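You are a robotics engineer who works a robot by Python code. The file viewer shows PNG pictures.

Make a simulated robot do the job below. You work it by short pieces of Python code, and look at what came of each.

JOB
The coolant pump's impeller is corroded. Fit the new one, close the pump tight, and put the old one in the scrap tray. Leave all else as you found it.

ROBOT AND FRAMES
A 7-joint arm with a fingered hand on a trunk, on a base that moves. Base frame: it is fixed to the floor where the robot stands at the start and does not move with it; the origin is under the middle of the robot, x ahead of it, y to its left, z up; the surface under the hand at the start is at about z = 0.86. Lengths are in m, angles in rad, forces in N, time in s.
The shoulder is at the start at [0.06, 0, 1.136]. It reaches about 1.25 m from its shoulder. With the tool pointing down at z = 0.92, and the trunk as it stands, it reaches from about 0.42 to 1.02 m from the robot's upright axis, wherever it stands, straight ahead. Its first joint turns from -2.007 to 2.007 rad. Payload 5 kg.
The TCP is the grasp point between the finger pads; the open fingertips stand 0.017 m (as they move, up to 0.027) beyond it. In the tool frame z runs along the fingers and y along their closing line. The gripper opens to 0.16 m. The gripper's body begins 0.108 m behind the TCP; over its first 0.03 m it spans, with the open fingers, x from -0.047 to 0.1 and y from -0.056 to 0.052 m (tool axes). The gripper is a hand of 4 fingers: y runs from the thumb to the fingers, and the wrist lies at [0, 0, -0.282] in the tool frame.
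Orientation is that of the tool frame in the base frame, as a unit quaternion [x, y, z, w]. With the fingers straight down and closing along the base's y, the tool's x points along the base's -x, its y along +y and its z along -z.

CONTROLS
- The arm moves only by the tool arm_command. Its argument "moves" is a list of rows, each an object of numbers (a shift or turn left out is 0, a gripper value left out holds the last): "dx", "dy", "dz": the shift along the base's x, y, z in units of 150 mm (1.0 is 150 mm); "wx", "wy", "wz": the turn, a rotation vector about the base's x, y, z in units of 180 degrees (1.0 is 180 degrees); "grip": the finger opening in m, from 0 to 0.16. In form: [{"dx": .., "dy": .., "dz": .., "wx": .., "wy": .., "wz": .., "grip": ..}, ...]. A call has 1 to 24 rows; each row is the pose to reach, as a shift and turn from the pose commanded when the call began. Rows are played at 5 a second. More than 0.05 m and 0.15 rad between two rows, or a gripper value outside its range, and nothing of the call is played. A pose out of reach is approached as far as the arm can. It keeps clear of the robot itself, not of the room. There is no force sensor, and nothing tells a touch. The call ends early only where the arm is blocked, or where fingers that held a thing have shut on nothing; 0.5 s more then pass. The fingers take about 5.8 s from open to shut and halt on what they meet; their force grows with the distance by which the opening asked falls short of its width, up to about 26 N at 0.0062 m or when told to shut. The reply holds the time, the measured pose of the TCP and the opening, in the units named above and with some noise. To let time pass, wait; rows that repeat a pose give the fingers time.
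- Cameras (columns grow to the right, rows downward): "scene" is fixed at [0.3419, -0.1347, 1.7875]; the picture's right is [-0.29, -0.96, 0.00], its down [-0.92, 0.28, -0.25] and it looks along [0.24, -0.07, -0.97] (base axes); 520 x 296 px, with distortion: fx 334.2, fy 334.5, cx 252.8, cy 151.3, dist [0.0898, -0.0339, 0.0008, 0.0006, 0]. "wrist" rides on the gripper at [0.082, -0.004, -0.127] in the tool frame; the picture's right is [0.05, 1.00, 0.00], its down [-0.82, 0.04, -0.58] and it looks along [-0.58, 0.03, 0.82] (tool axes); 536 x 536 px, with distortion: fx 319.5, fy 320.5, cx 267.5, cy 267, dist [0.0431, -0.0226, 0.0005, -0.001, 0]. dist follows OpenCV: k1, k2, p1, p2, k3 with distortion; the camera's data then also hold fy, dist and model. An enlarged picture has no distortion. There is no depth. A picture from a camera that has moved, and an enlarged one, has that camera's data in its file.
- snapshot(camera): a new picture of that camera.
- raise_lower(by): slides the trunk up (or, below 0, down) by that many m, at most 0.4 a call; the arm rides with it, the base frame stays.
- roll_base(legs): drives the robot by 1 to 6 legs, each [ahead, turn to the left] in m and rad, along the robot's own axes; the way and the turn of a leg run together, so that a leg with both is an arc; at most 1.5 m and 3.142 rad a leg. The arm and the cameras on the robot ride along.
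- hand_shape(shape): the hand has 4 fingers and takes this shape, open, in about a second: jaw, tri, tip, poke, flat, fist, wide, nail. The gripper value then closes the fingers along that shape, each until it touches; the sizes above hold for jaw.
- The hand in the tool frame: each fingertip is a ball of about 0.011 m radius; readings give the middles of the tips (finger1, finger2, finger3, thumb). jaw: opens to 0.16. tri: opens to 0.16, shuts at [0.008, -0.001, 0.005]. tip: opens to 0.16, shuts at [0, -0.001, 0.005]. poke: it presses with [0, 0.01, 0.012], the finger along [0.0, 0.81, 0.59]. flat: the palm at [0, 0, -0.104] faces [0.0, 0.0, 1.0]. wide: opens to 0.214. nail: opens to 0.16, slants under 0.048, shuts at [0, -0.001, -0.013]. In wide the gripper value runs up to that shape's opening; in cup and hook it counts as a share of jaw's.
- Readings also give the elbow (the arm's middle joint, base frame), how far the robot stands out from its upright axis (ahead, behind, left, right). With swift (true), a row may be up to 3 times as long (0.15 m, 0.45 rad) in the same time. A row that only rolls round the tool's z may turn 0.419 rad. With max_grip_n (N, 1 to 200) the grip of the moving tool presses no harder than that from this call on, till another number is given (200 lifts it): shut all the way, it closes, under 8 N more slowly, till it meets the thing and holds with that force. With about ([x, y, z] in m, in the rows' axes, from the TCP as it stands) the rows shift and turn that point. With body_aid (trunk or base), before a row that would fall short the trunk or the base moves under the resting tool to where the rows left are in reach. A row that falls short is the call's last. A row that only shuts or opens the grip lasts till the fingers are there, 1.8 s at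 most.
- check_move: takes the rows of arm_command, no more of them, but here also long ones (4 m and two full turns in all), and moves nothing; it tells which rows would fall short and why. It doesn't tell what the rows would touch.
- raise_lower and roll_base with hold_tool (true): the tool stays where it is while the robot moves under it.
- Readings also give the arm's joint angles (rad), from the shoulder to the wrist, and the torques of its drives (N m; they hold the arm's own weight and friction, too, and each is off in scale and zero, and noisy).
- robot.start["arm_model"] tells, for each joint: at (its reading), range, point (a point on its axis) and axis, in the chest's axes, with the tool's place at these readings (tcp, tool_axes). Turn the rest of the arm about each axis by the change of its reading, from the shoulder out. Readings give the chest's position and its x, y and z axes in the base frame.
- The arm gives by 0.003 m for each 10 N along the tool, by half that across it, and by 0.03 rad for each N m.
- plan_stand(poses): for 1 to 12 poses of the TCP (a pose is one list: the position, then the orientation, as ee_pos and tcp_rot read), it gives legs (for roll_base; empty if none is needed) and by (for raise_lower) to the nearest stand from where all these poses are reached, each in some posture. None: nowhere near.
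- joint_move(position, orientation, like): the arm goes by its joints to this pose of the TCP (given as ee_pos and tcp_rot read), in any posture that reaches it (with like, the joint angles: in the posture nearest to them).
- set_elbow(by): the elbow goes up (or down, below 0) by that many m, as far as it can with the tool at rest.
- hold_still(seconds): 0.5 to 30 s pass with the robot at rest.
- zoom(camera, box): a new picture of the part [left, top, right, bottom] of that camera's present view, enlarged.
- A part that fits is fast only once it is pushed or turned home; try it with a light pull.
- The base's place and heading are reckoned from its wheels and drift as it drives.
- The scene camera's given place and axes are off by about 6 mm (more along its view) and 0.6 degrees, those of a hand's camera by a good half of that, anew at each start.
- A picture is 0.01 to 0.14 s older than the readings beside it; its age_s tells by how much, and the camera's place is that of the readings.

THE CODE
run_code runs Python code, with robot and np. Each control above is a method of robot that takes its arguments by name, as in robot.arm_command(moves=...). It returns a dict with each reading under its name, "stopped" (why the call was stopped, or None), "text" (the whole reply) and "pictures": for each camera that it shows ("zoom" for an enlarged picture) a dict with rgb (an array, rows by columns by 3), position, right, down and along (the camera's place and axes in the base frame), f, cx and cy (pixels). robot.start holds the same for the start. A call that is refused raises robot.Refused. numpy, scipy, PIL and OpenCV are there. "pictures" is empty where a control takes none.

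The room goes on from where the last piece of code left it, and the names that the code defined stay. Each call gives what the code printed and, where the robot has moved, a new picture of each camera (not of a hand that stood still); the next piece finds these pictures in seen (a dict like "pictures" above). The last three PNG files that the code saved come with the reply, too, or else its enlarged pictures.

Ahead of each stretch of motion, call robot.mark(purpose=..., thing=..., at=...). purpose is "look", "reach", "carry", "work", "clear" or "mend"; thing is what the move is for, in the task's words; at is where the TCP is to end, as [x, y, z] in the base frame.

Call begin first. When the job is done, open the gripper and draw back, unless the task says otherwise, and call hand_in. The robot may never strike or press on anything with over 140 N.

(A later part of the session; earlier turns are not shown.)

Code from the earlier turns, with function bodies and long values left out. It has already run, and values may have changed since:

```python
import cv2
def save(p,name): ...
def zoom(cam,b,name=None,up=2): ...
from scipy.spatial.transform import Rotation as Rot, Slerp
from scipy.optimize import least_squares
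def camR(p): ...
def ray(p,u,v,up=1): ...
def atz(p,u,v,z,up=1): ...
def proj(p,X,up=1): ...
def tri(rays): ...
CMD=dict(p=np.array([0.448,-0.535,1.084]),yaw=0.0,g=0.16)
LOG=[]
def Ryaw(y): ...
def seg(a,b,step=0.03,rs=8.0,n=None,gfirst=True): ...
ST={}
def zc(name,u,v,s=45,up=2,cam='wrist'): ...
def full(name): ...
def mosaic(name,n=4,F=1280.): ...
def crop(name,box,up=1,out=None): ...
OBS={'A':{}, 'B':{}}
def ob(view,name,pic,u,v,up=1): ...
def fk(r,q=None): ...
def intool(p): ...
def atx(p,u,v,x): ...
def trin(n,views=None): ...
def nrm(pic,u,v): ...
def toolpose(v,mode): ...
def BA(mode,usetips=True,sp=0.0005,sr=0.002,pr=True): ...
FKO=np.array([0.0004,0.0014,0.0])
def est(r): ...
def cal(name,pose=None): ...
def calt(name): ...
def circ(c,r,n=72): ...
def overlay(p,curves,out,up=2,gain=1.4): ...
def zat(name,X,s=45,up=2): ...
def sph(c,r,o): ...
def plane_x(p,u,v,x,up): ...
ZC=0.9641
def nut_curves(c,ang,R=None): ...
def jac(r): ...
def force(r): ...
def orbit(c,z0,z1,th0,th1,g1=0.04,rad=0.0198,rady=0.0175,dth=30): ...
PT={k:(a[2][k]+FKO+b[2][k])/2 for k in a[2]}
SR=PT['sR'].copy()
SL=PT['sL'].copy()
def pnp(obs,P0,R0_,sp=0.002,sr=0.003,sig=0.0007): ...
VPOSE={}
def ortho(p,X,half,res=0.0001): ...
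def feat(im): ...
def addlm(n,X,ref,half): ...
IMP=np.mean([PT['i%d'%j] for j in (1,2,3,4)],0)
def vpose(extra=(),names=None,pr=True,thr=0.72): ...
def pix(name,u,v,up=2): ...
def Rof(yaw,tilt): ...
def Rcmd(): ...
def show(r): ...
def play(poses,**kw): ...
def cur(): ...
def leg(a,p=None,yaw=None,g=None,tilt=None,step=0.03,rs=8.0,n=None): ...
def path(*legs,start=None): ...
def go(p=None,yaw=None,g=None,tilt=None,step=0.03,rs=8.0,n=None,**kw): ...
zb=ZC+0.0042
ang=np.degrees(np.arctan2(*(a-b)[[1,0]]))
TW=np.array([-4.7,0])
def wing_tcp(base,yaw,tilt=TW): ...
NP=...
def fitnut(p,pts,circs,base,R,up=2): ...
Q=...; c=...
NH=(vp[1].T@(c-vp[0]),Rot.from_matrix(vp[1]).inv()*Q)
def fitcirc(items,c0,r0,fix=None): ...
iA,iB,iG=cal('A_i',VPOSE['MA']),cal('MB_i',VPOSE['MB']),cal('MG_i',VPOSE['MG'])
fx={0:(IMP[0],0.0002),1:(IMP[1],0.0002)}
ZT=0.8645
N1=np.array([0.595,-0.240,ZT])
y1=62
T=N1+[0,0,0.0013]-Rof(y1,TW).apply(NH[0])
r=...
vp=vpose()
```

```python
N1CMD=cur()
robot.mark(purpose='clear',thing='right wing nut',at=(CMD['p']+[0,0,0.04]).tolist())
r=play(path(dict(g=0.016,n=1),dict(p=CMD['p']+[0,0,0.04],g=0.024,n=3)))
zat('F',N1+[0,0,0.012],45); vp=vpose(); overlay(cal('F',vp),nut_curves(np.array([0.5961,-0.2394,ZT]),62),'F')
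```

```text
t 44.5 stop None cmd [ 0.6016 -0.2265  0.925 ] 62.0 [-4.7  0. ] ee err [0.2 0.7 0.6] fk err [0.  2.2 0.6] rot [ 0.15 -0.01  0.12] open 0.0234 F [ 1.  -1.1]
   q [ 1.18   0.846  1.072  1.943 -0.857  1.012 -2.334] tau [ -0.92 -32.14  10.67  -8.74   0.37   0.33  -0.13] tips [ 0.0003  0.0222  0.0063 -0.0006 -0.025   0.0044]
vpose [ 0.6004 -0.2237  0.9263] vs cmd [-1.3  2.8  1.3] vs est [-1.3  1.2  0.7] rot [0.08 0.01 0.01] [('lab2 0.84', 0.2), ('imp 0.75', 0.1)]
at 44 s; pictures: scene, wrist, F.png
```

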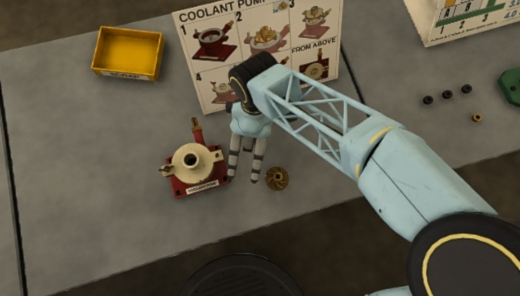

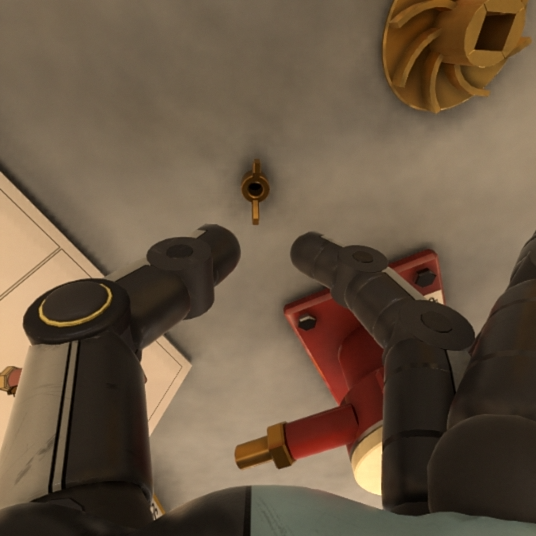

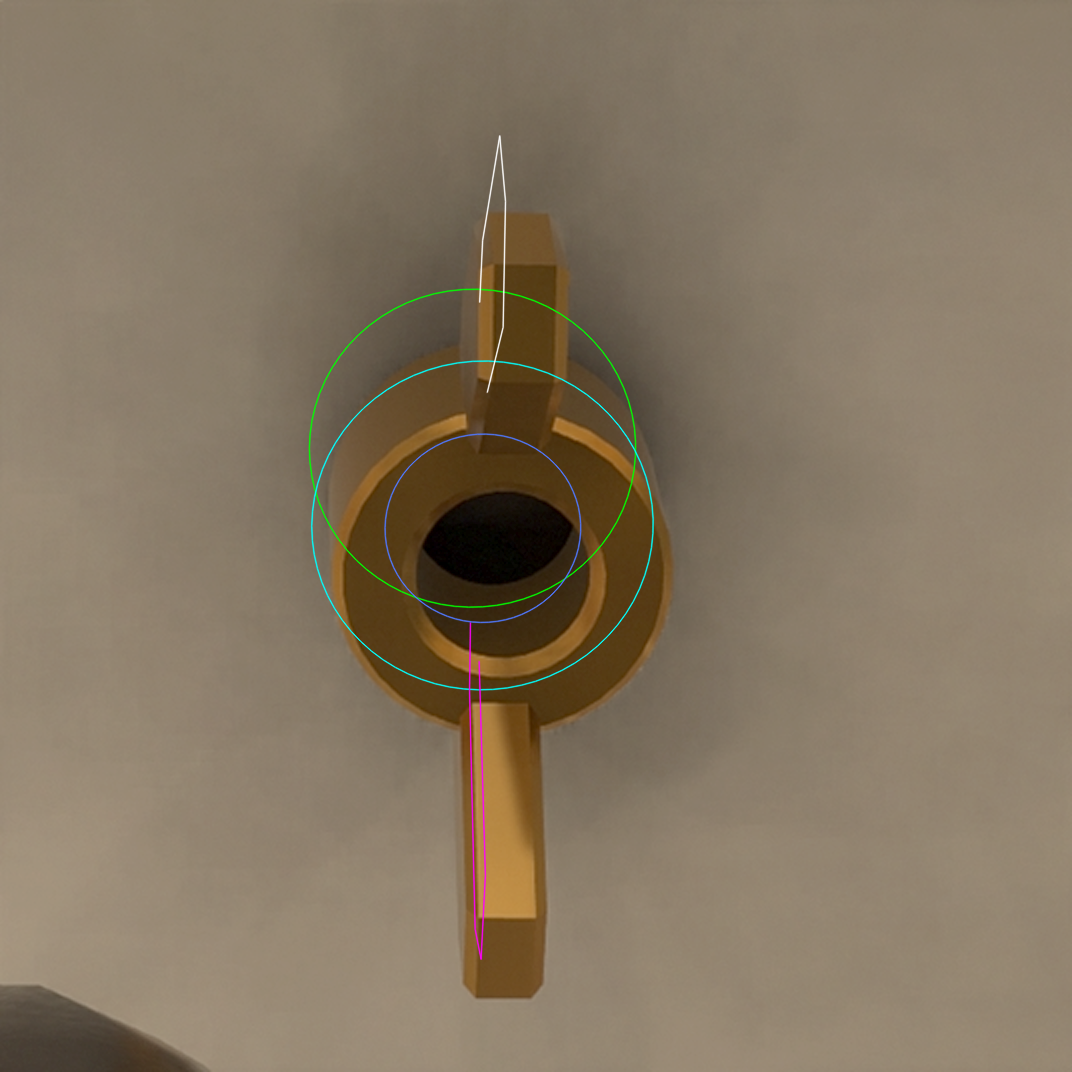

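```python
N1fit=fitnut(cal('F'),dict(n_out=(526,265),n_in=(523,381),f_root=(500,703),f_in=(506,917),f_out=(503,997)),{(0.0105,0.005):[(402,580),(500,677),(606,580)],(0.010,0.0083):[(333,575),(673,575),(440,420),(590,432)]},np.array([0.5961,-0.2394,ZT]),Rot.from_euler('z',62,degrees=True))
robot.mark(purpose='reach',thing='left wing nut of the pump cover',at=[0.5633,0.0051,0.983])
r=play(path(dict(p=[0.598,-0.215,0.99],yaw=40,tilt=TW*0.7,n=3),dict(p=[0.59,-0.17,1.035],yaw=17,tilt=TW*0.4,n=3),dict(p=[0.572,-0.05,1.045],yaw=-30,tilt=[0,0],n=6),dict(p=[0.563,0.0048,1.018],yaw=-64,n=5)),max_grip_n=200)
zat('F',SL,45); vp=vpose(); overlay(cal('F',vp),nut_curves(np.r_[SL[:2],ZC],90)+[circ(SL,0.003)],'F')
```

```text
nut base [ 0.5979 -0.237   0.8618] axis [ 0.0039 -0.0037  1.    ] wing deg 62.3 rms 0.59
t 48.3 stop None cmd [0.563  0.0048 1.018 ] -64.0 [0. 0.] ee err [ 0.3  0.4 -0.3] fk err [-0.   1.2 -0.4] rot [-0.2  -0.08 -0.14] open 0.0234 F [ 0.1 -1.3]
   q [ 0.674  0.319  0.785  2.162 -0.326  0.777 -0.129] tau [  0.58 -20.33   3.55 -11.06   0.3    0.05   0.06] tips [ 0.0003  0.0222  0.0063 -0.0006 -0.025   0.0044]
vpose [0.563  0.0043 1.0181] vs cmd [ 0.  -0.5  0.1] vs est [-0.1 -1.4  0.5] rot [-0.22 -0.07 -0.14] [('txt1 0.86', 0.1), ('txt2 0.97', 0.1)]
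at 48 s; pictures: scene, wrist, F.png
```

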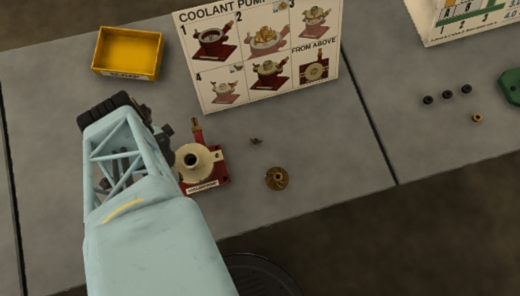

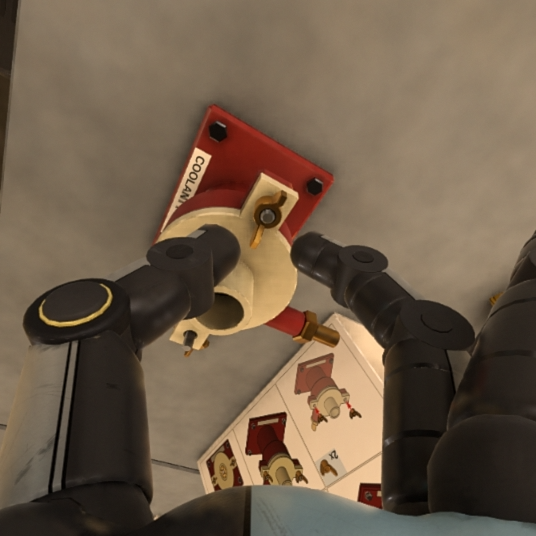

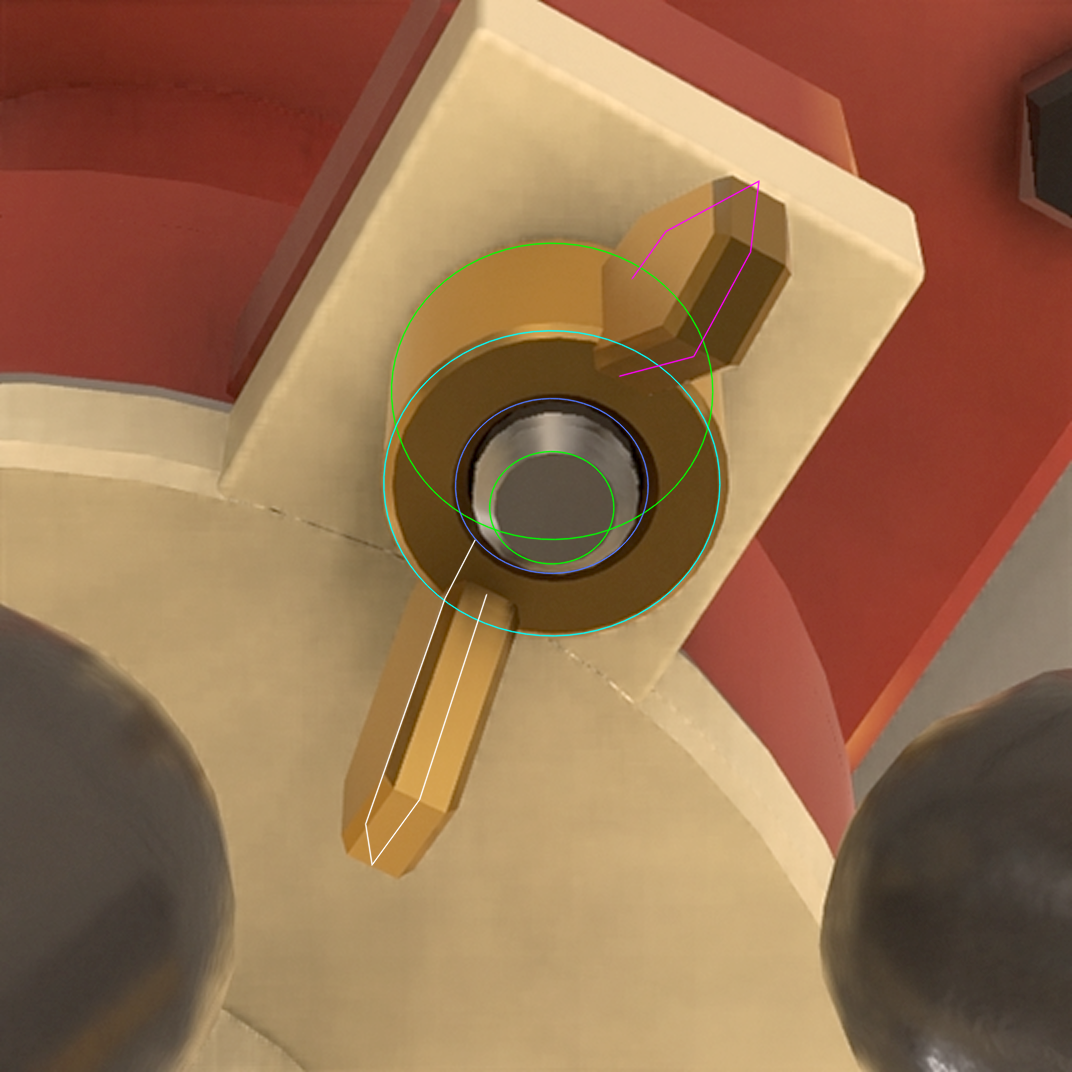

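```python
mosaic('MH'); ob('H','sL','F',555,507,2); ob('H','eL_near','F',484,33,2); ob('H','eL_far','F',922,273,2); ob('H','jL_far','F',637,700,2)
crop('MH',[650,380,1450,1500],1,'MH_c')
CL=np.array([0.5632,0.0052])
r=go([CL[0],CL[1],0.9838],step=0.012)
robot.mark(purpose='work',thing='left wing nut: unscrew',at=[CL[0],CL[1],0.984])
r=play(path(dict(yaw=-50,g=0.0155,n=2),dict(yaw=-10,rs=10),dict(yaw=90,rs=17)))
zat('F',SL,45); vp=vpose(); overlay(cal('F',vp),nut_curves(np.r_[SL[:2],ZC+0.0005],40)+[circ(SL,0.003)],'F')
```

```text
cam spread [0. 0. 0. 0. 0. 0.] [0.524  0.0787 1.1445]
t 49.2 stop None cmd [0.5632 0.0052 0.9838] -64.0 [0. 0.] ee err [2.  0.7 0.1] fk err [ 1.7  0.8 -1. ] rot [-0.11  0.01  0.08] open 0.0234 F [-0.2 -0.5]
   q [ 0.641  0.384  0.757  2.183 -0.407  0.714 -0.061] tau [ -0.44 -23.32   3.2  -10.63   0.12   0.05  -0.14] tips [ 0.0003  0.0222  0.0063 -0.0006 -0.025   0.0044]
t 52.0 stop None cmd [0.5632 0.0052 0.9838] 90.0 [0. 0.] ee err [0.4 0.4 0.1] fk err [0.7 2.5 0.1] rot [ 0.11 -0.04  0.14] open 0.0153 F [-1.   1.3]
   q [ 1.031  0.764  1.358  2.183 -0.925  1.005 -2.278] tau [  0.51 -23.96   9.81  -8.69  -0.32   0.25  -0.14] tips [-0.0002  0.0179  0.0066  0.0002 -0.0205  0.0038]
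vpose [0.5638 0.007  0.9839] vs cmd [0.6 1.8 0.1] vs est [0. 0. 0.] rot [ 0.11 -0.04  0.14] []
at 52 s; pictures: scene, wrist, MH_c.png, F.png
```

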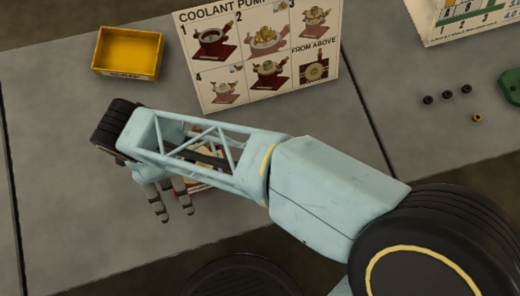

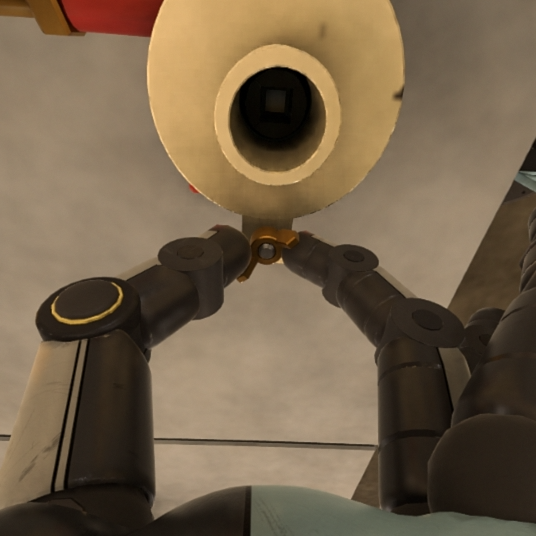

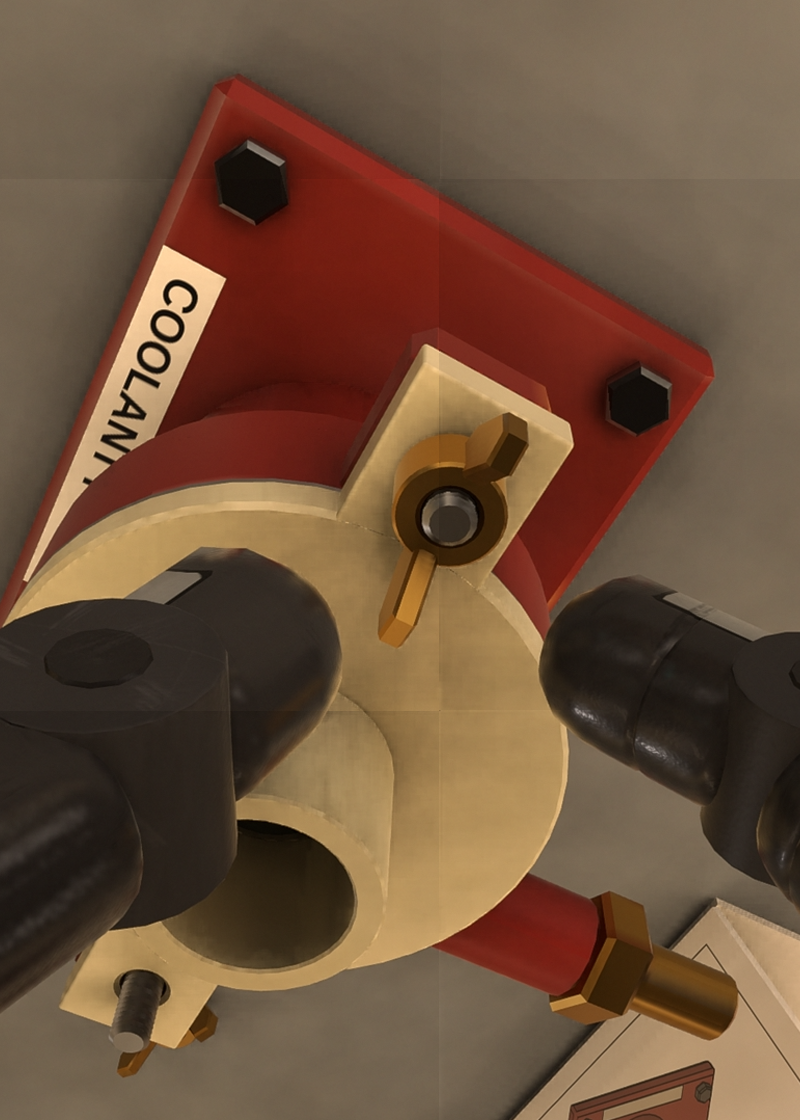

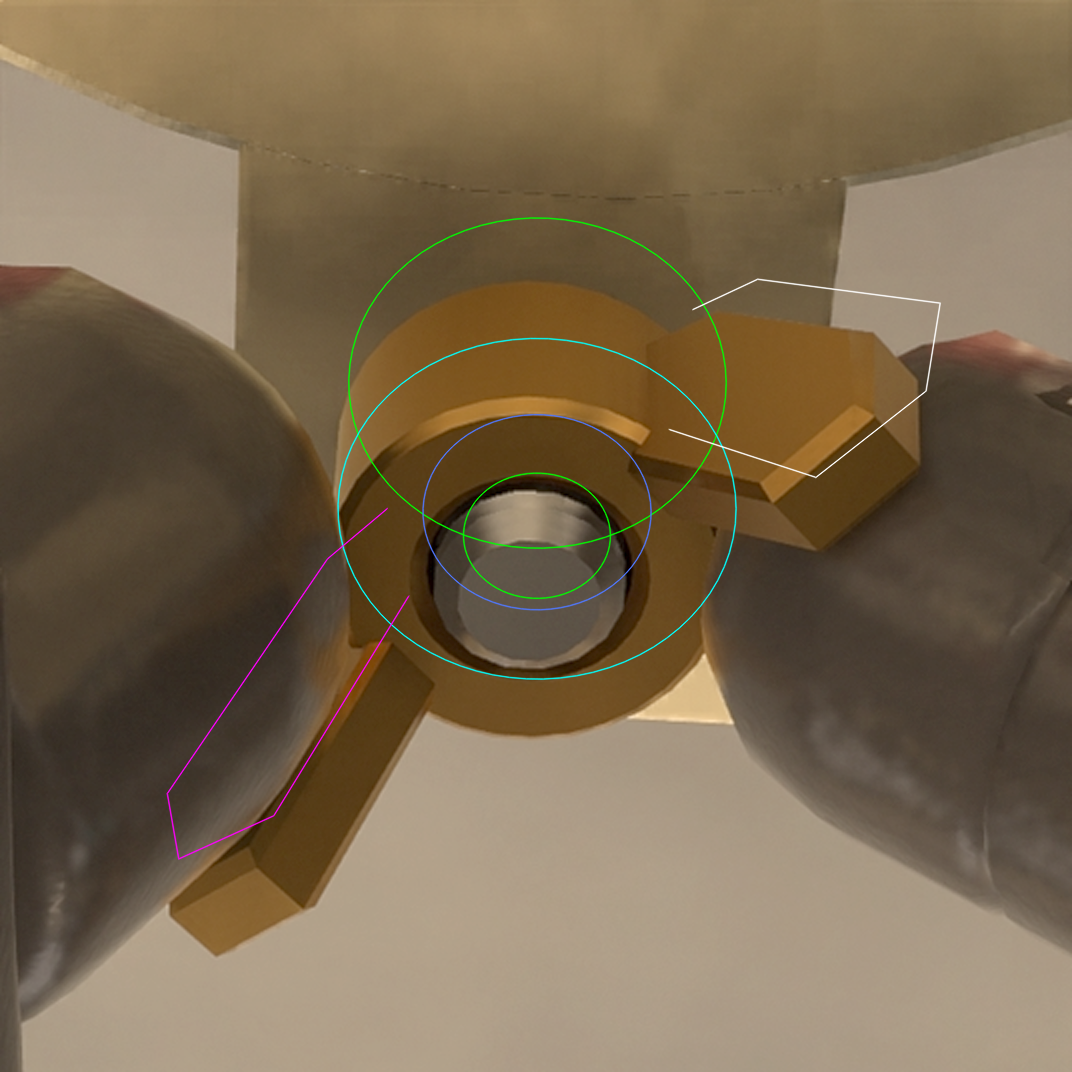

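```python
for n,uv in dict(bLnear=(251,183.5),bLfar=(639,401),sR=(129,1041),k1=(707.5,945),k0=(716,903),eR_near=(61,1009),eR_far=(177,1049)).items(): ob('H',n,'MH_c',*uv)
ob('B','bLfar','MB_c',333.5,424.5); ob('A','bLnear','MA_b',431,298.5,3)
for m in ('cam','ee','fk'): BA(m,True,sp=0.0007)
robot.mark(purpose='work',thing='left wing nut: spin it up the stud',at=[0.579,0.015,0.989])
CL=np.array([0.5633,0.0055])
r=play(orbit(CL,0.9848,0.989,180,1230)); 
zat('F',SL,45); overlay(cal('F'),[circ(SL,0.003)],'F')
```

```text
cam True cost 65.0 dof 109 cam [1.978 0.469 0.923] [ 0.0078  0.0802 -0.1202] sd [0.5922 0.4636 0.9002]
  pose corr [array([ 0.9 , -0.53, -0.55,  0.  , -0.02,  0.  ]), array([ 0.66,  1.07,  0.64,  0.03, -0.04, -0.08]), array([-0.59,  0.25,  0.35, -0.02,  0.01,  0.  ]), array([ 0.2 , -0.26, -0.03,  0.03,  0.02,  0.07]), array([-1.36,  0.11, -0.32, -0.03, -0.01,  0.04]), array([ 0.19, -0.63, -0.1 ,  0.01, -0.01, -0.02])]
   {'sR': array([ 0.564 , -0.1208,  0.9768]), 'sL': array([0.5645, 0.0068, 0.9768]), 'eR_far': array([ 0.5768, -0.1343,  0.9638]), 'k0': array([ 0.7209, -0.1135,  0.8655])} imp [ 0.4782 -0.2606  0.8954] sd sR [0.3245 0.337  0.7795]
ee True cost 56.8 dof 109 cam [1.8008 0.5305 0.6191] [-0.0238  0.2024  0.0092] sd [0.5923 0.4634 0.9027]
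  pose corr [array([ 0.63,  0.6 , -0.27,  0.08,  0.  , -0.01]), array([-0.01,  0.1 ,  0.67, -0.01,  0.  , -0.05]), array([-0.11, -0.22, -0.17, -0.09, -0.03,  0.  ]), array([0.33, 0.13, 0.13, 0.08, 0.05, 0.02]), array([-0.56,  0.05, -0.08, -0.03, -0.01,  0.04]), array([-0.28, -0.66, -0.28, -0.01, -0.03, -0.02])]
   {'sR': array([ 0.5626, -0.1213,  0.9765]), 'sL': array([0.5634, 0.0059, 0.9766]), 'eR_far': array([ 0.5753, -0.1349,  0.9636]), 'k0': array([ 0.7195, -0.1146,  0.865 ])} imp [ 0.4767 -0.2609  0.8952] sd sR [0.3245 0.3369 0.7817]
fk True cost 61.6 dof 109 cam [1.9063 0.1126 0.8627] [-0.0933  0.1149 -0.0752] sd [0.5926 0.4638 0.9014]
  pose corr [array([ 0.47,  0.81,  0.33,  0.05,  0.05, -0.05]), array([ 0.51, -0.05, -0.14, -0.02, -0.04, -0.05]), array([-0.3 ,  0.22, -0.1 , -0.07,  0.03, -0.04]), array([0.37, 0.18, 0.69, 0.06, 0.  , 0.08]), array([-0.98, -0.49, -0.44, -0.  , -0.03,  0.06]), array([-0.07, -0.66, -0.34, -0.  , -0.03,  0.01])]
   {'sR': array([ 0.5622, -0.1224,  0.976 ]), 'sL': array([0.5629, 0.005 , 0.976 ]), 'eR_far': array([ 0.5749, -0.136 ,  0.963 ]), 'k0': array([ 0.7192, -0.1155,  0.8644])} imp [ 0.4758 -0.2628  0.8939] sd sR [0.3247 0.3371 0.7809]
t 60.0 stop None cmd [0.5793 0.0154 0.989 ] 90.0 [0. 0.] ee err [ 1.3  1.5 -0.6] fk err [ 2.8  2.6 -0.2] rot [ 0.01 -0.14 -0.12] open 0.0422 F [2.2 2.2]
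   q [ 0.986  0.771  1.344  2.138 -0.918  1.025 -2.272] tau [  1.37 -24.14   9.32  -8.53   0.11   1.04  -0.2 ] tips [-0.0006  0.034   0.007  -0.0001 -0.033   0.0033]
at 60 s; pictures: scene, wrist, F.png
```

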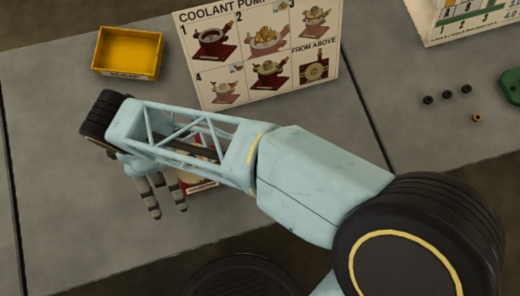

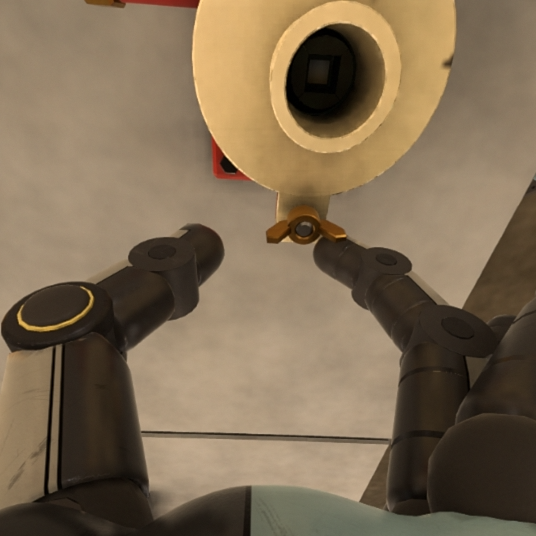

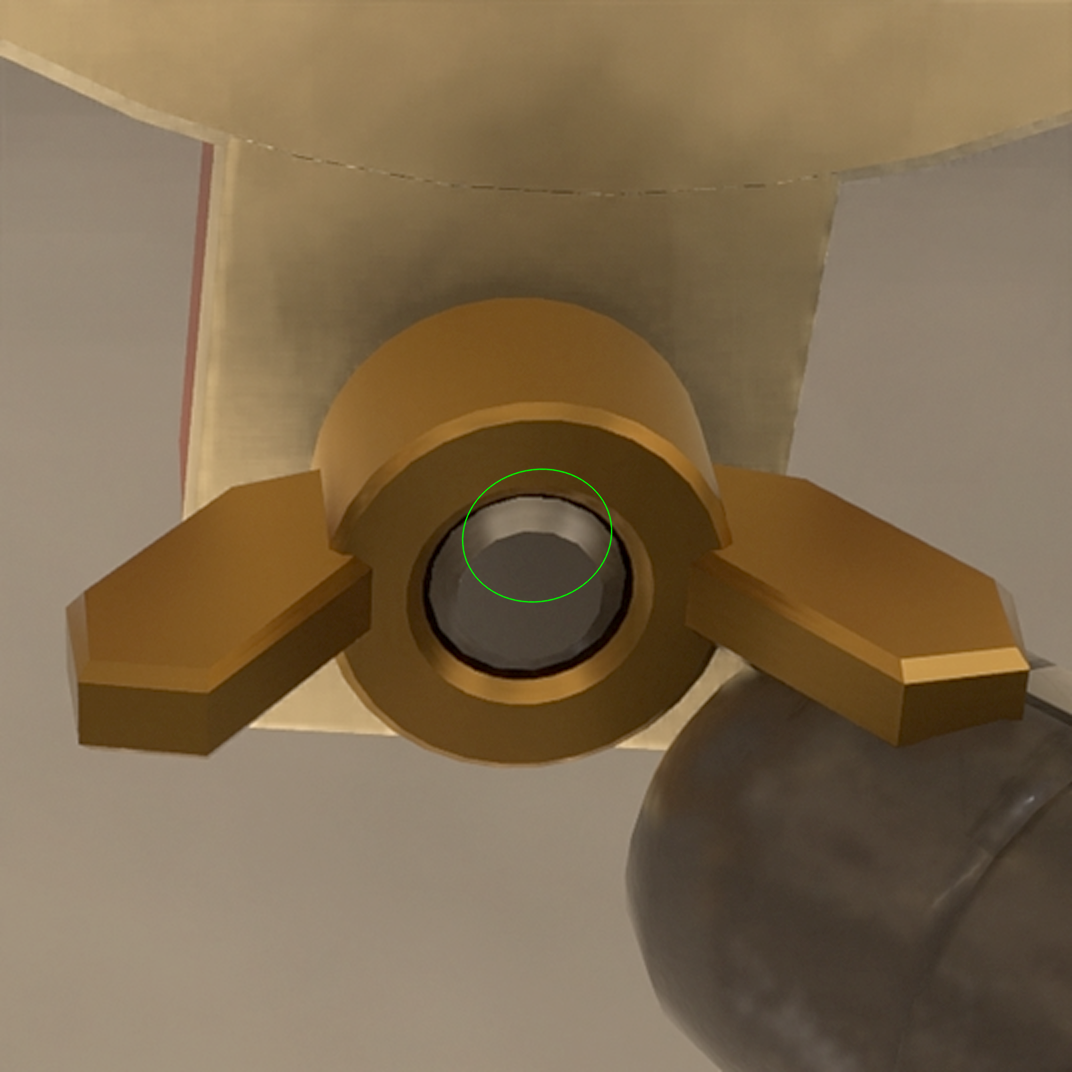

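```python
def orbit(c,z0,z1,th0,th1,g1=0.04,rad=0.0195,rady=0.0175,dth=30,lead=0.008):
    n=int(np.ceil(abs(th1-th0)/dth-1e-9)); ty=Ryaw(CMD['yaw']).apply([0,1,0]); out=[]; g=CMD['g']; s=np.sign(th1-th0); a0=np.degrees(np.arctan2(ty[1],ty[0]))
    for i in range(1,n+1):
        t=th0+(th1-th0)*i/n; th=np.radians(t); g=g+np.clip(g1-g,-0.005,0.005)
        b=np.interp((s*(t-a0)+180)%360,[0,110,180,250,330,360],[0,0,1,1,0,0])
        u=np.array([np.cos(th),np.sin(th),0]); d=rad*u+(rady-rad)*(u@ty)*ty-lead*b*ty
        out.append((np.array([c[0],c[1],z0+(z1-z0)*i/n])+d-ty*(g/2+0.0112),CMD['yaw'],g1,CMD['tilt']))
    return out
CL=np.array([0.5634,0.006])
r=play(orbit(CL,0.9868,0.9878,150,510,dth=26)); 
zat('F',SL,45); overlay(cal('F'),[circ(SL,0.003)],'F')
```

```text
t 63.2 stop None cmd [0.584  0.0157 0.9878] 90.0 [0. 0.] ee err [0.9 0.5 0.6] fk err [1.1 2.4 1.9] rot [-0.03 -0.14 -0.18] open 0.0414 F [0.9 2.8]
   q [ 0.979  0.773  1.34   2.129 -0.918  1.03  -2.272] tau [  0.68 -23.98   9.54  -9.42  -0.22   0.9   -0.19] tips [ 0.      0.0329  0.0069 -0.0001 -0.033   0.0033]
at 63 s; pictures: scene, wrist, F.png
```

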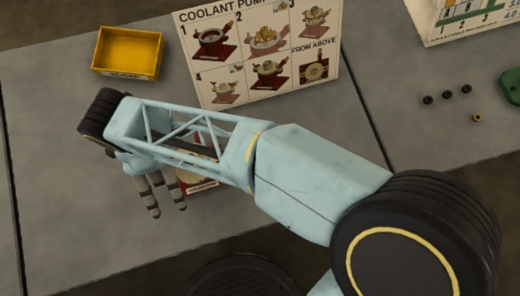

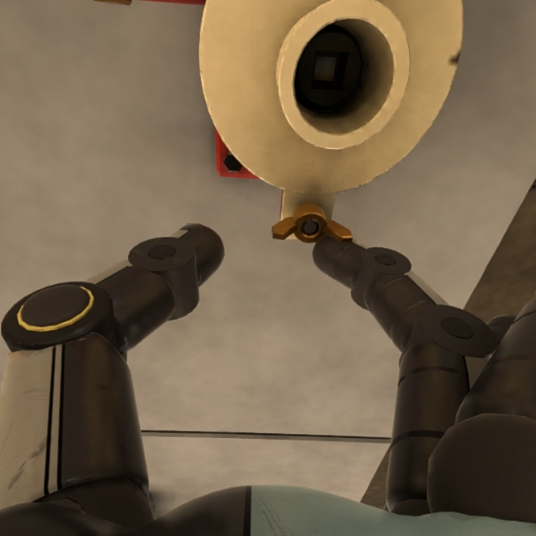

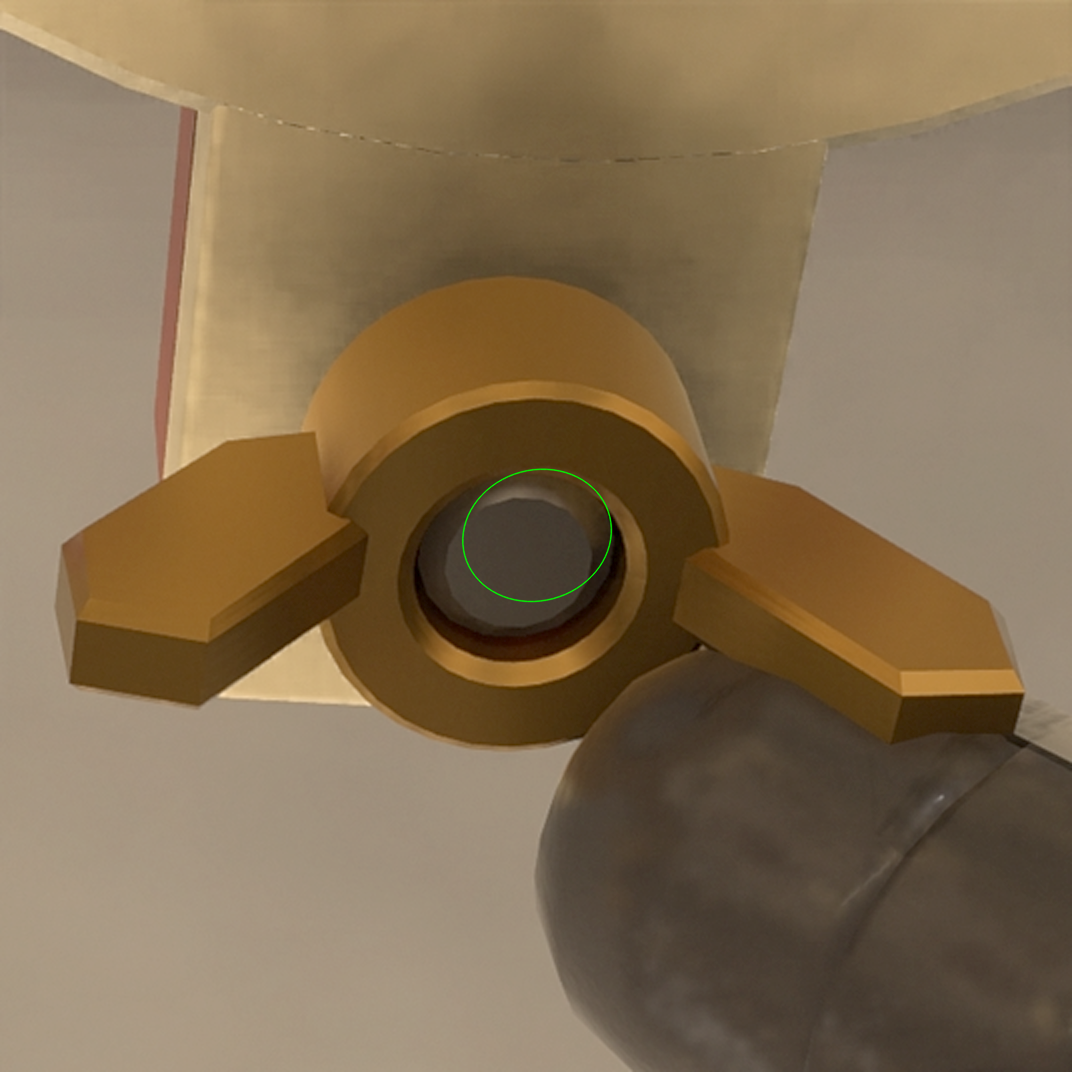

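```python
r=play(orbit(CL,0.9878,0.9886,150,420,dth=27)+orbit(CL,0.9886,0.9888,420,505,dth=22,lead=0.0)); 
zat('F',SL,45); overlay(cal('F'),[circ(SL,0.003)],'F')
```

```text
t 66.7 stop None cmd [0.5803 0.0172 0.9888] 90.0 [0. 0.] ee err [1.  0.2 1.9] fk err [1.  2.2 0.8] rot [-0.02 -0.1  -0.09] open 0.042 F [1.7 1.4]
   q [ 0.984  0.77   1.346  2.138 -0.916  1.028 -2.271] tau [  0.52 -24.41   9.54  -9.3    0.15   0.76  -0.13] tips [ 0.      0.0329  0.0069 -0.0001 -0.033   0.0033]
at 67 s; pictures: scene, wrist, F.png
```

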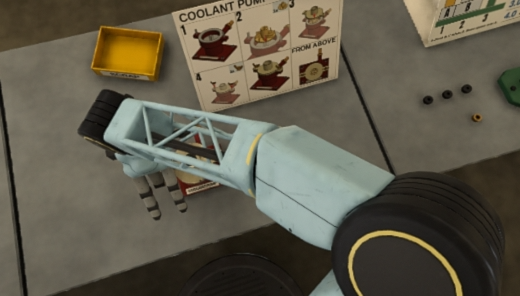

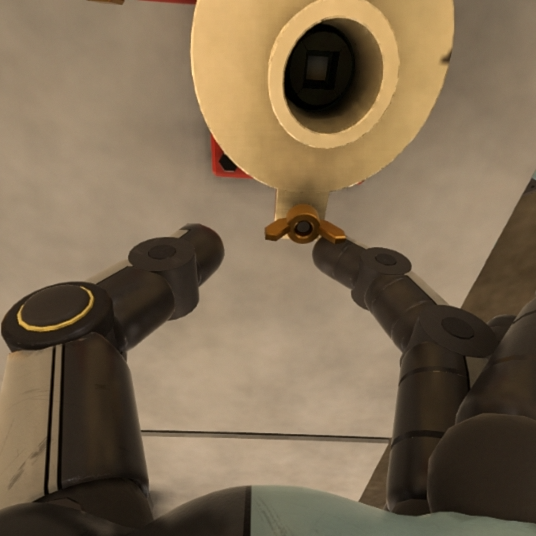

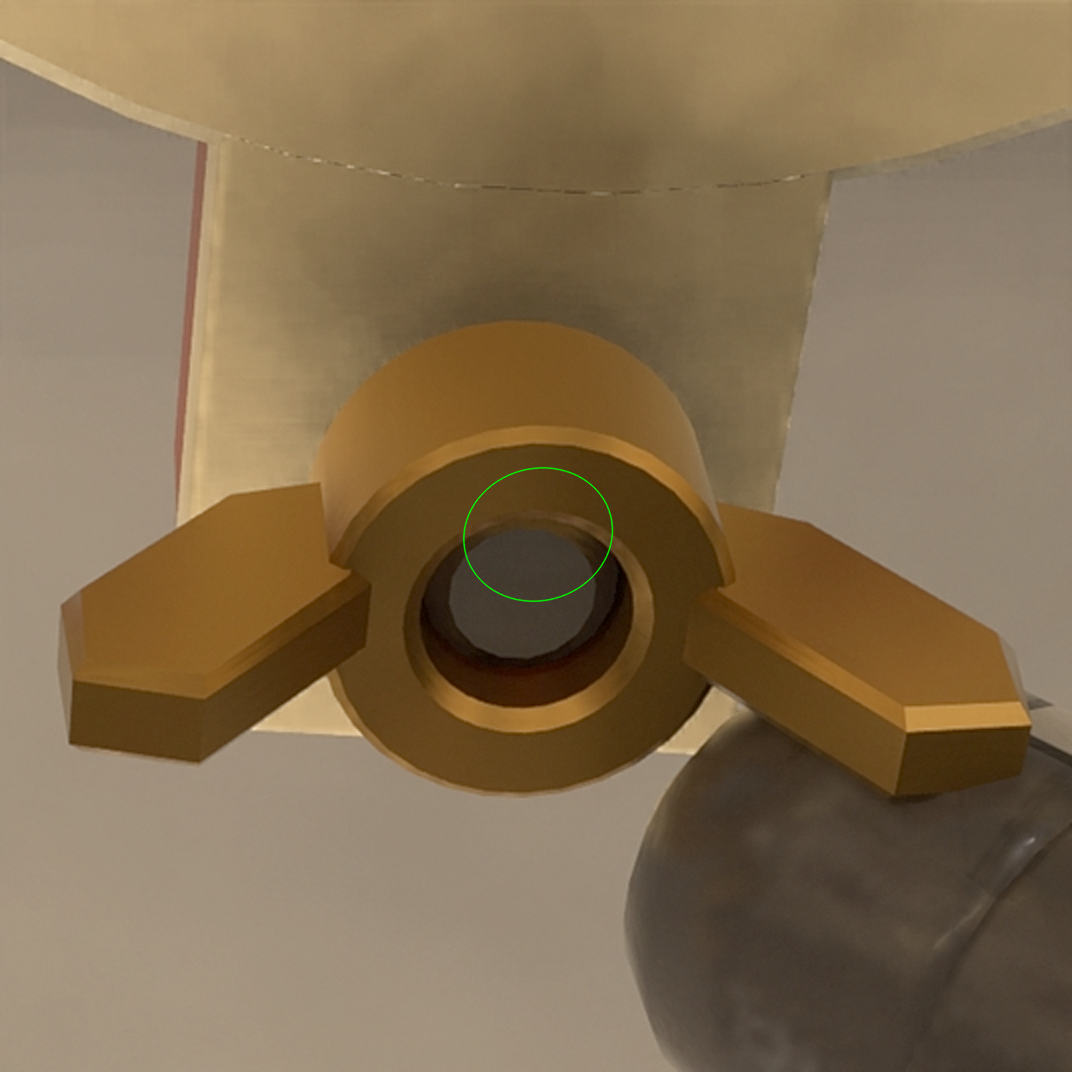

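```python
r=play(orbit(CL,0.9888,0.9892,145,222,dth=16,lead=0.002)); 
zat('F',SL,45); overlay(cal('F'),[circ(SL,0.003)],'F')
```

```text
t 68.2 stop None cmd [ 0.5836 -0.007   0.9892] 90.0 [0. 0.] ee err [-0.9 -1.2 -1.2] fk err [-0.   0.4  0.5] rot [ 0.01  0.04 -0.12] open 0.0413 F [-2.   1.2]
   q [ 1.03   0.777  1.346  2.131 -0.918  1.035 -2.32 ] tau [  0.71 -25.18  11.14 -10.53  -0.5    0.02  -0.08] tips [ 0.0003  0.0321  0.0073 -0.0001 -0.033   0.0033]
at 68 s; pictures: scene, wrist, F.png
```

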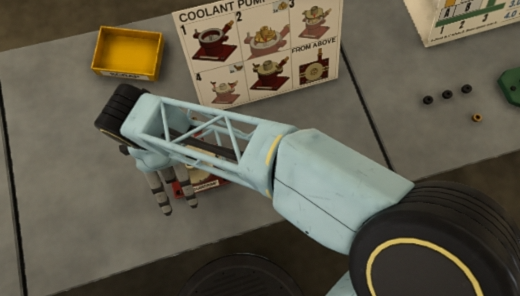

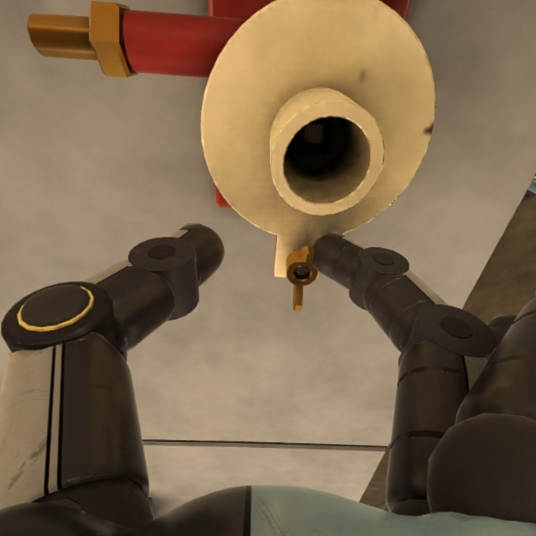

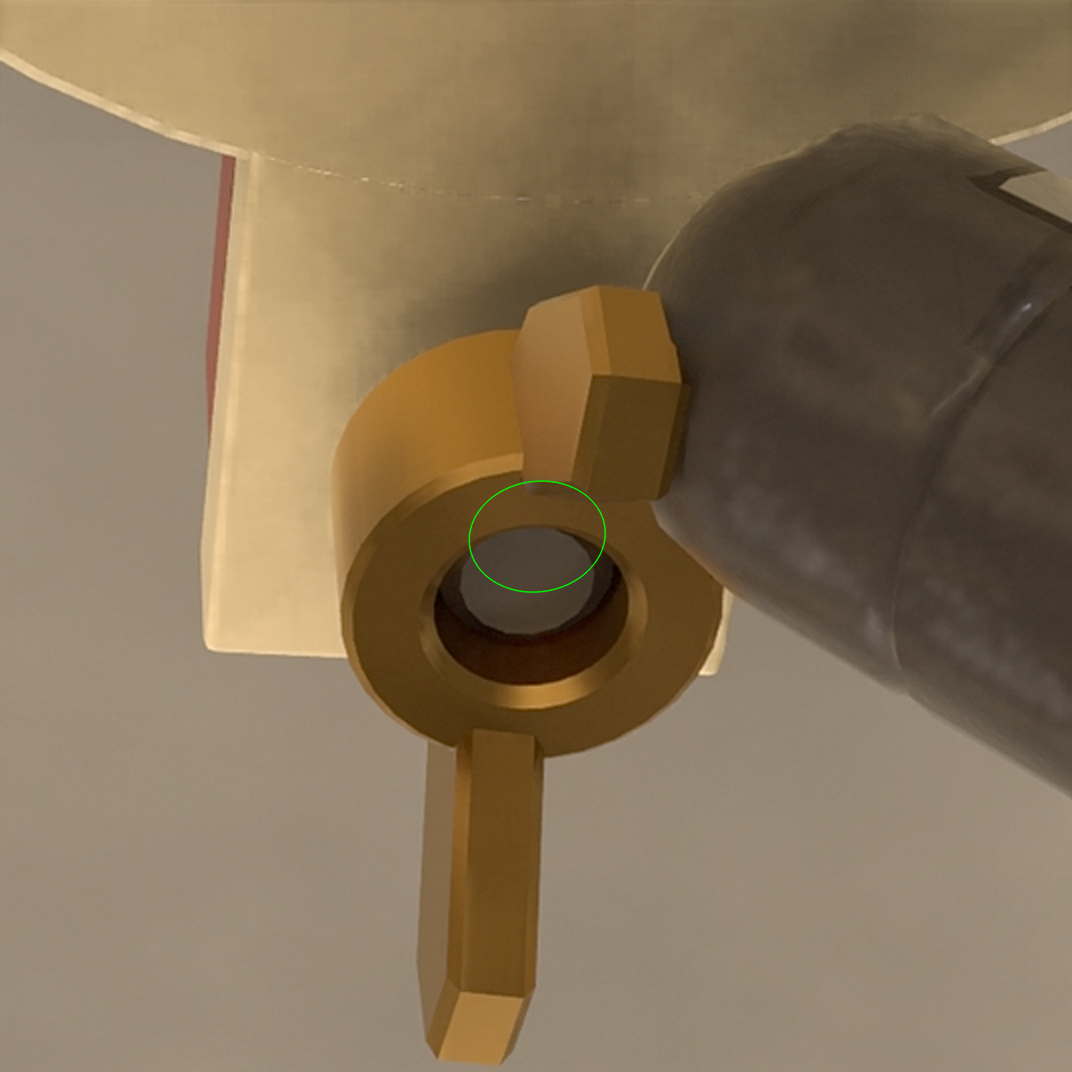

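```python
a=BA('fk',True,0.0007,pr=False); b=BA('ee',True,0.0007,pr=False)
tcC=(a[0]+b[0])/2; RcC=Rot.from_matrix([a[1],b[1]]).mean().as_matrix(); PT={k:(a[2][k]+FKO+b[2][k])/2 for k in a[2]}
SR=PT['sR'].copy(); SL=PT['sL'].copy(); ZC=np.mean([PT[k][2] for k in ('eR_far','eR_near','eL_far','eL_near')]); print(tcC,ZC)
for k in PT: print(k,PT[k])
def est(r):
    P,R=fk(r); P=0.4*(P+FKO)+0.6*np.array(r['ee_pos'])
    return P,Rot.concatenate([Rot.from_matrix(R),Rot.from_quat(r['tcp_rot'])]).mean().as_matrix()
for v,m in zip('ABCDGH',['MA','MB','MC','MD','MG','MH']):
    P,R,e=pnp([(PT[n],uv) for n,uv in OBS[v].items() if n in PT],*est(ST[m][1])); VPOSE[m]=(P,R)
REF={m:cal(m,VPOSE[m]) for m in VPOSE}; LM={}; ZP=(PT['lab1'][2]+PT['lab2'][2])/2
addlm('bRfar',PT['bRfar'],REF['MB'],0.009); addlm('bRnear',PT['bRnear'],REF['MD'],0.009); addlm('bLfar',PT['bLfar'],REF['MH'],0.009); addlm('bLnear',PT['bLnear'],REF['MH'],0.009)
addlm('lab2',PT['lab2'],REF['MG'],0.004); addlm('txt0',[0.5125,-0.09,ZP],REF['MG'],0.005); addlm('txt1',[0.5125,-0.04,ZP],REF['MG'],0.005); addlm('txt2',[0.5125,-0.02,ZP],REF['MH'],0.005)
addlm('k1',PT['k1'],REF['MD'],0.004); IMP=np.mean([PT['i%d'%j] for j in (1,2,3,4)],0); addlm('imp',IMP,REF['MA'],0.009)
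vp=vpose([(SL,pix('F',527,579)),(PT['eL_far'],pix('F',207,649)),(PT['eL_near'],pix('F',719,674)),(PT['jL_far'],pix('F',250,155))],thr=0.8)
zb=ZC+0.0049; p=cal('F',vp)
a=atz(p,470,1062,zb+0.0196,2); b=atz(p,645,379,zb+0.0196,2); ang=np.degrees(np.arctan2(*(a-b)[[1,0]])); print(ang,(a+b)/2,np.linalg.norm(a-b))
overlay(p,nut_curves(np.r_[SL[:2],zb],ang)+[circ(SL,0.003)],'F')
```

```text
[ 0.0839 -0.0037 -0.1263] 0.963138684887705
bLfar [0.6091 0.0082 0.8774]
bLnear [0.5176 0.0088 0.8782]
bRfar [ 0.6084 -0.1233  0.8774]
bRnear [ 0.5168 -0.1229  0.8785]
eL_far [0.5762 0.0204 0.9631]
eL_near [0.551  0.0208 0.963 ]
eR_far [ 0.5753 -0.1347  0.9633]
eR_near [ 0.5498 -0.1348  0.9632]
hub [ 0.5626 -0.121   0.974 ]
i1 [ 0.4737 -0.2525  0.8946]
i2 [ 0.485  -0.2586  0.8944]
i3 [ 0.4792 -0.2695  0.8947]
i4 [ 0.4679 -0.2639  0.8944]
jL_far [ 0.5758 -0.0078  0.9631]
jR_far [ 0.5754 -0.1067  0.9633]
jR_near [ 0.5501 -0.1065  0.9633]
k0 [ 0.7195 -0.1144  0.8647]
k1 [ 0.7224 -0.1237  0.8715]
lab1 [ 0.5198 -0.1019  0.8726]
lab2 [ 0.5059 -0.1019  0.8727]
sL [0.5634 0.0062 0.9763]
sR [ 0.5626 -0.1211  0.9763]
w0 [ 0.5626 -0.1143  0.9739]
w1 [ 0.5627 -0.1075  0.984 ]
w2 [ 0.5627 -0.1026  0.9831]
w3 [ 0.5626 -0.1341  0.9847]
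w4 [ 0.5626 -0.1394  0.9832]
vpose [ 0.5828 -0.008   0.9875] vs cmd [-0.8 -0.9 -1.7] vs est [-0.2 -0.4 -1.2] rot [-0.01  0.12 -0.28] [('x', 1.9), ('x', 0.7), ('x', 0.9), ('x', 2.9)]
84.97252580438871 [0.5631 0.0063 0.9876] 0.03660017963559592
at 68 s; pictures: F.png
```

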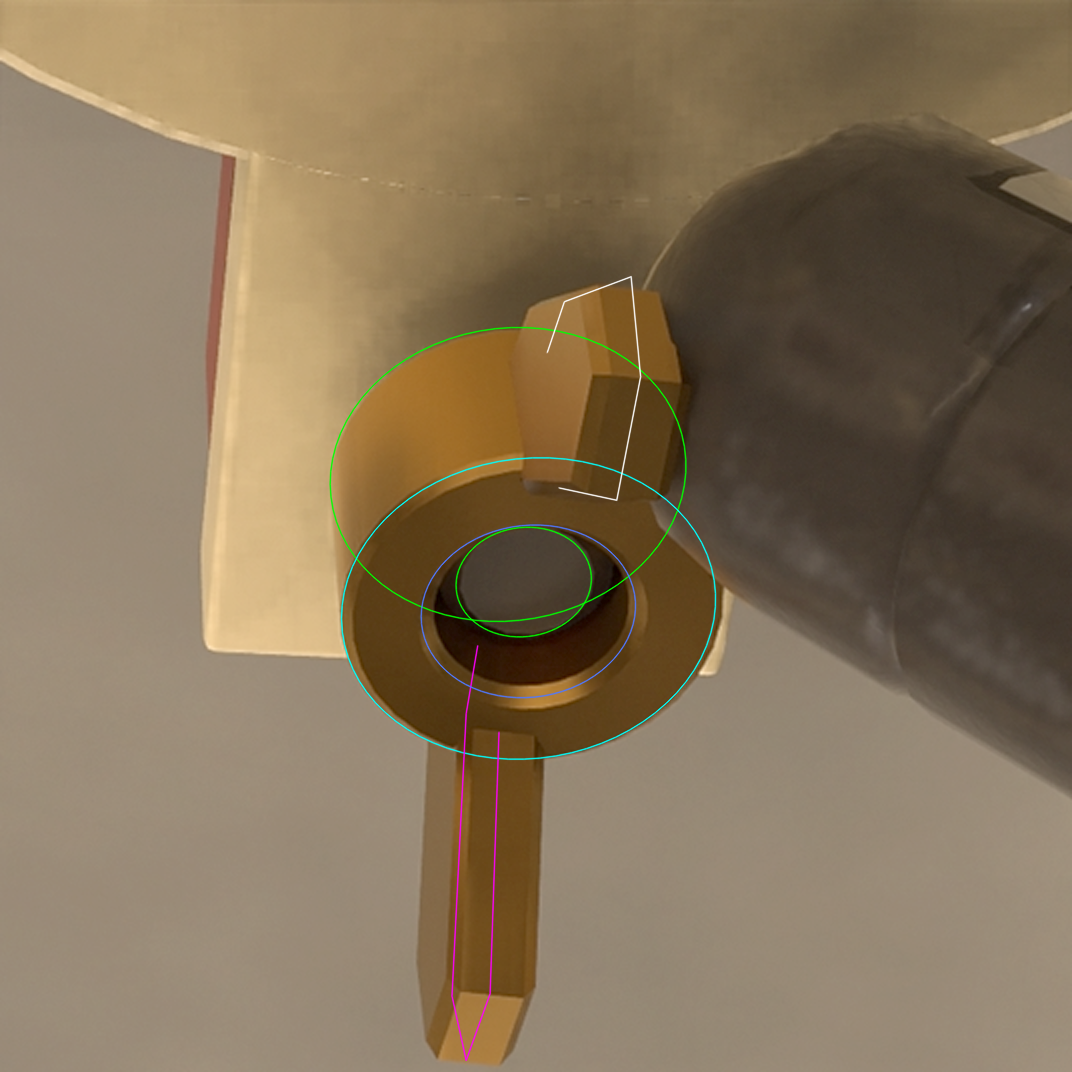

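```python
yw=86; T=wing_tcp(np.r_[SL[:2],zb],yw); print(T)
robot.mark(purpose='reach',thing='left wing nut: pinch one wing',at=T.tolist())
r=play(path(dict(p=[0.571,0.001,0.9895],yaw=89,g=0.03,tilt=TW/3,n=2),dict(p=[0.5645,0.013,0.9895],yaw=87,g=0.024,tilt=TW*2/3,n=2),dict(p=T-[0.0012,0.0,-0.0008],yaw=yw,g=0.016,tilt=TW,n=2)))
zat('F',SL+[0,0.002,0.002],55); vp=vpose(thr=0.8); overlay(cal('F',vp),nut_curves(np.r_[SL[:2],zb],ang)+[circ(SL,0.003)],'F'); print((vp[0]-T)*1e3)
```

```text
[0.5648 0.0213 0.9884]
t 70.0 stop None cmd [0.5636 0.0213 0.9892] 86.0 [-4.7  0. ] ee err [-0.7 -1.7  0.3] fk err [0.6 0.  1. ] rot [-0.07 -0.12  0.  ] open 0.0165 F [ 0.2 -1.1]
   q [ 0.972  0.78   1.339  2.126 -0.85   1.082 -2.236] tau [ -1.37 -24.28  11.13  -9.46   0.27  -0.05  -0.08] tips [-0.0005  0.009   0.002   0.0003 -0.0137  0.0006]
vpose [0.5634 0.0203 0.9898] vs cmd [-0.2 -1.   0.6] vs est [0. 0. 0.] rot [-0.07 -0.12  0.  ] []
[-1.3883 -1.0136  1.3552]
at 70 s; pictures: scene, wrist, F.png
```

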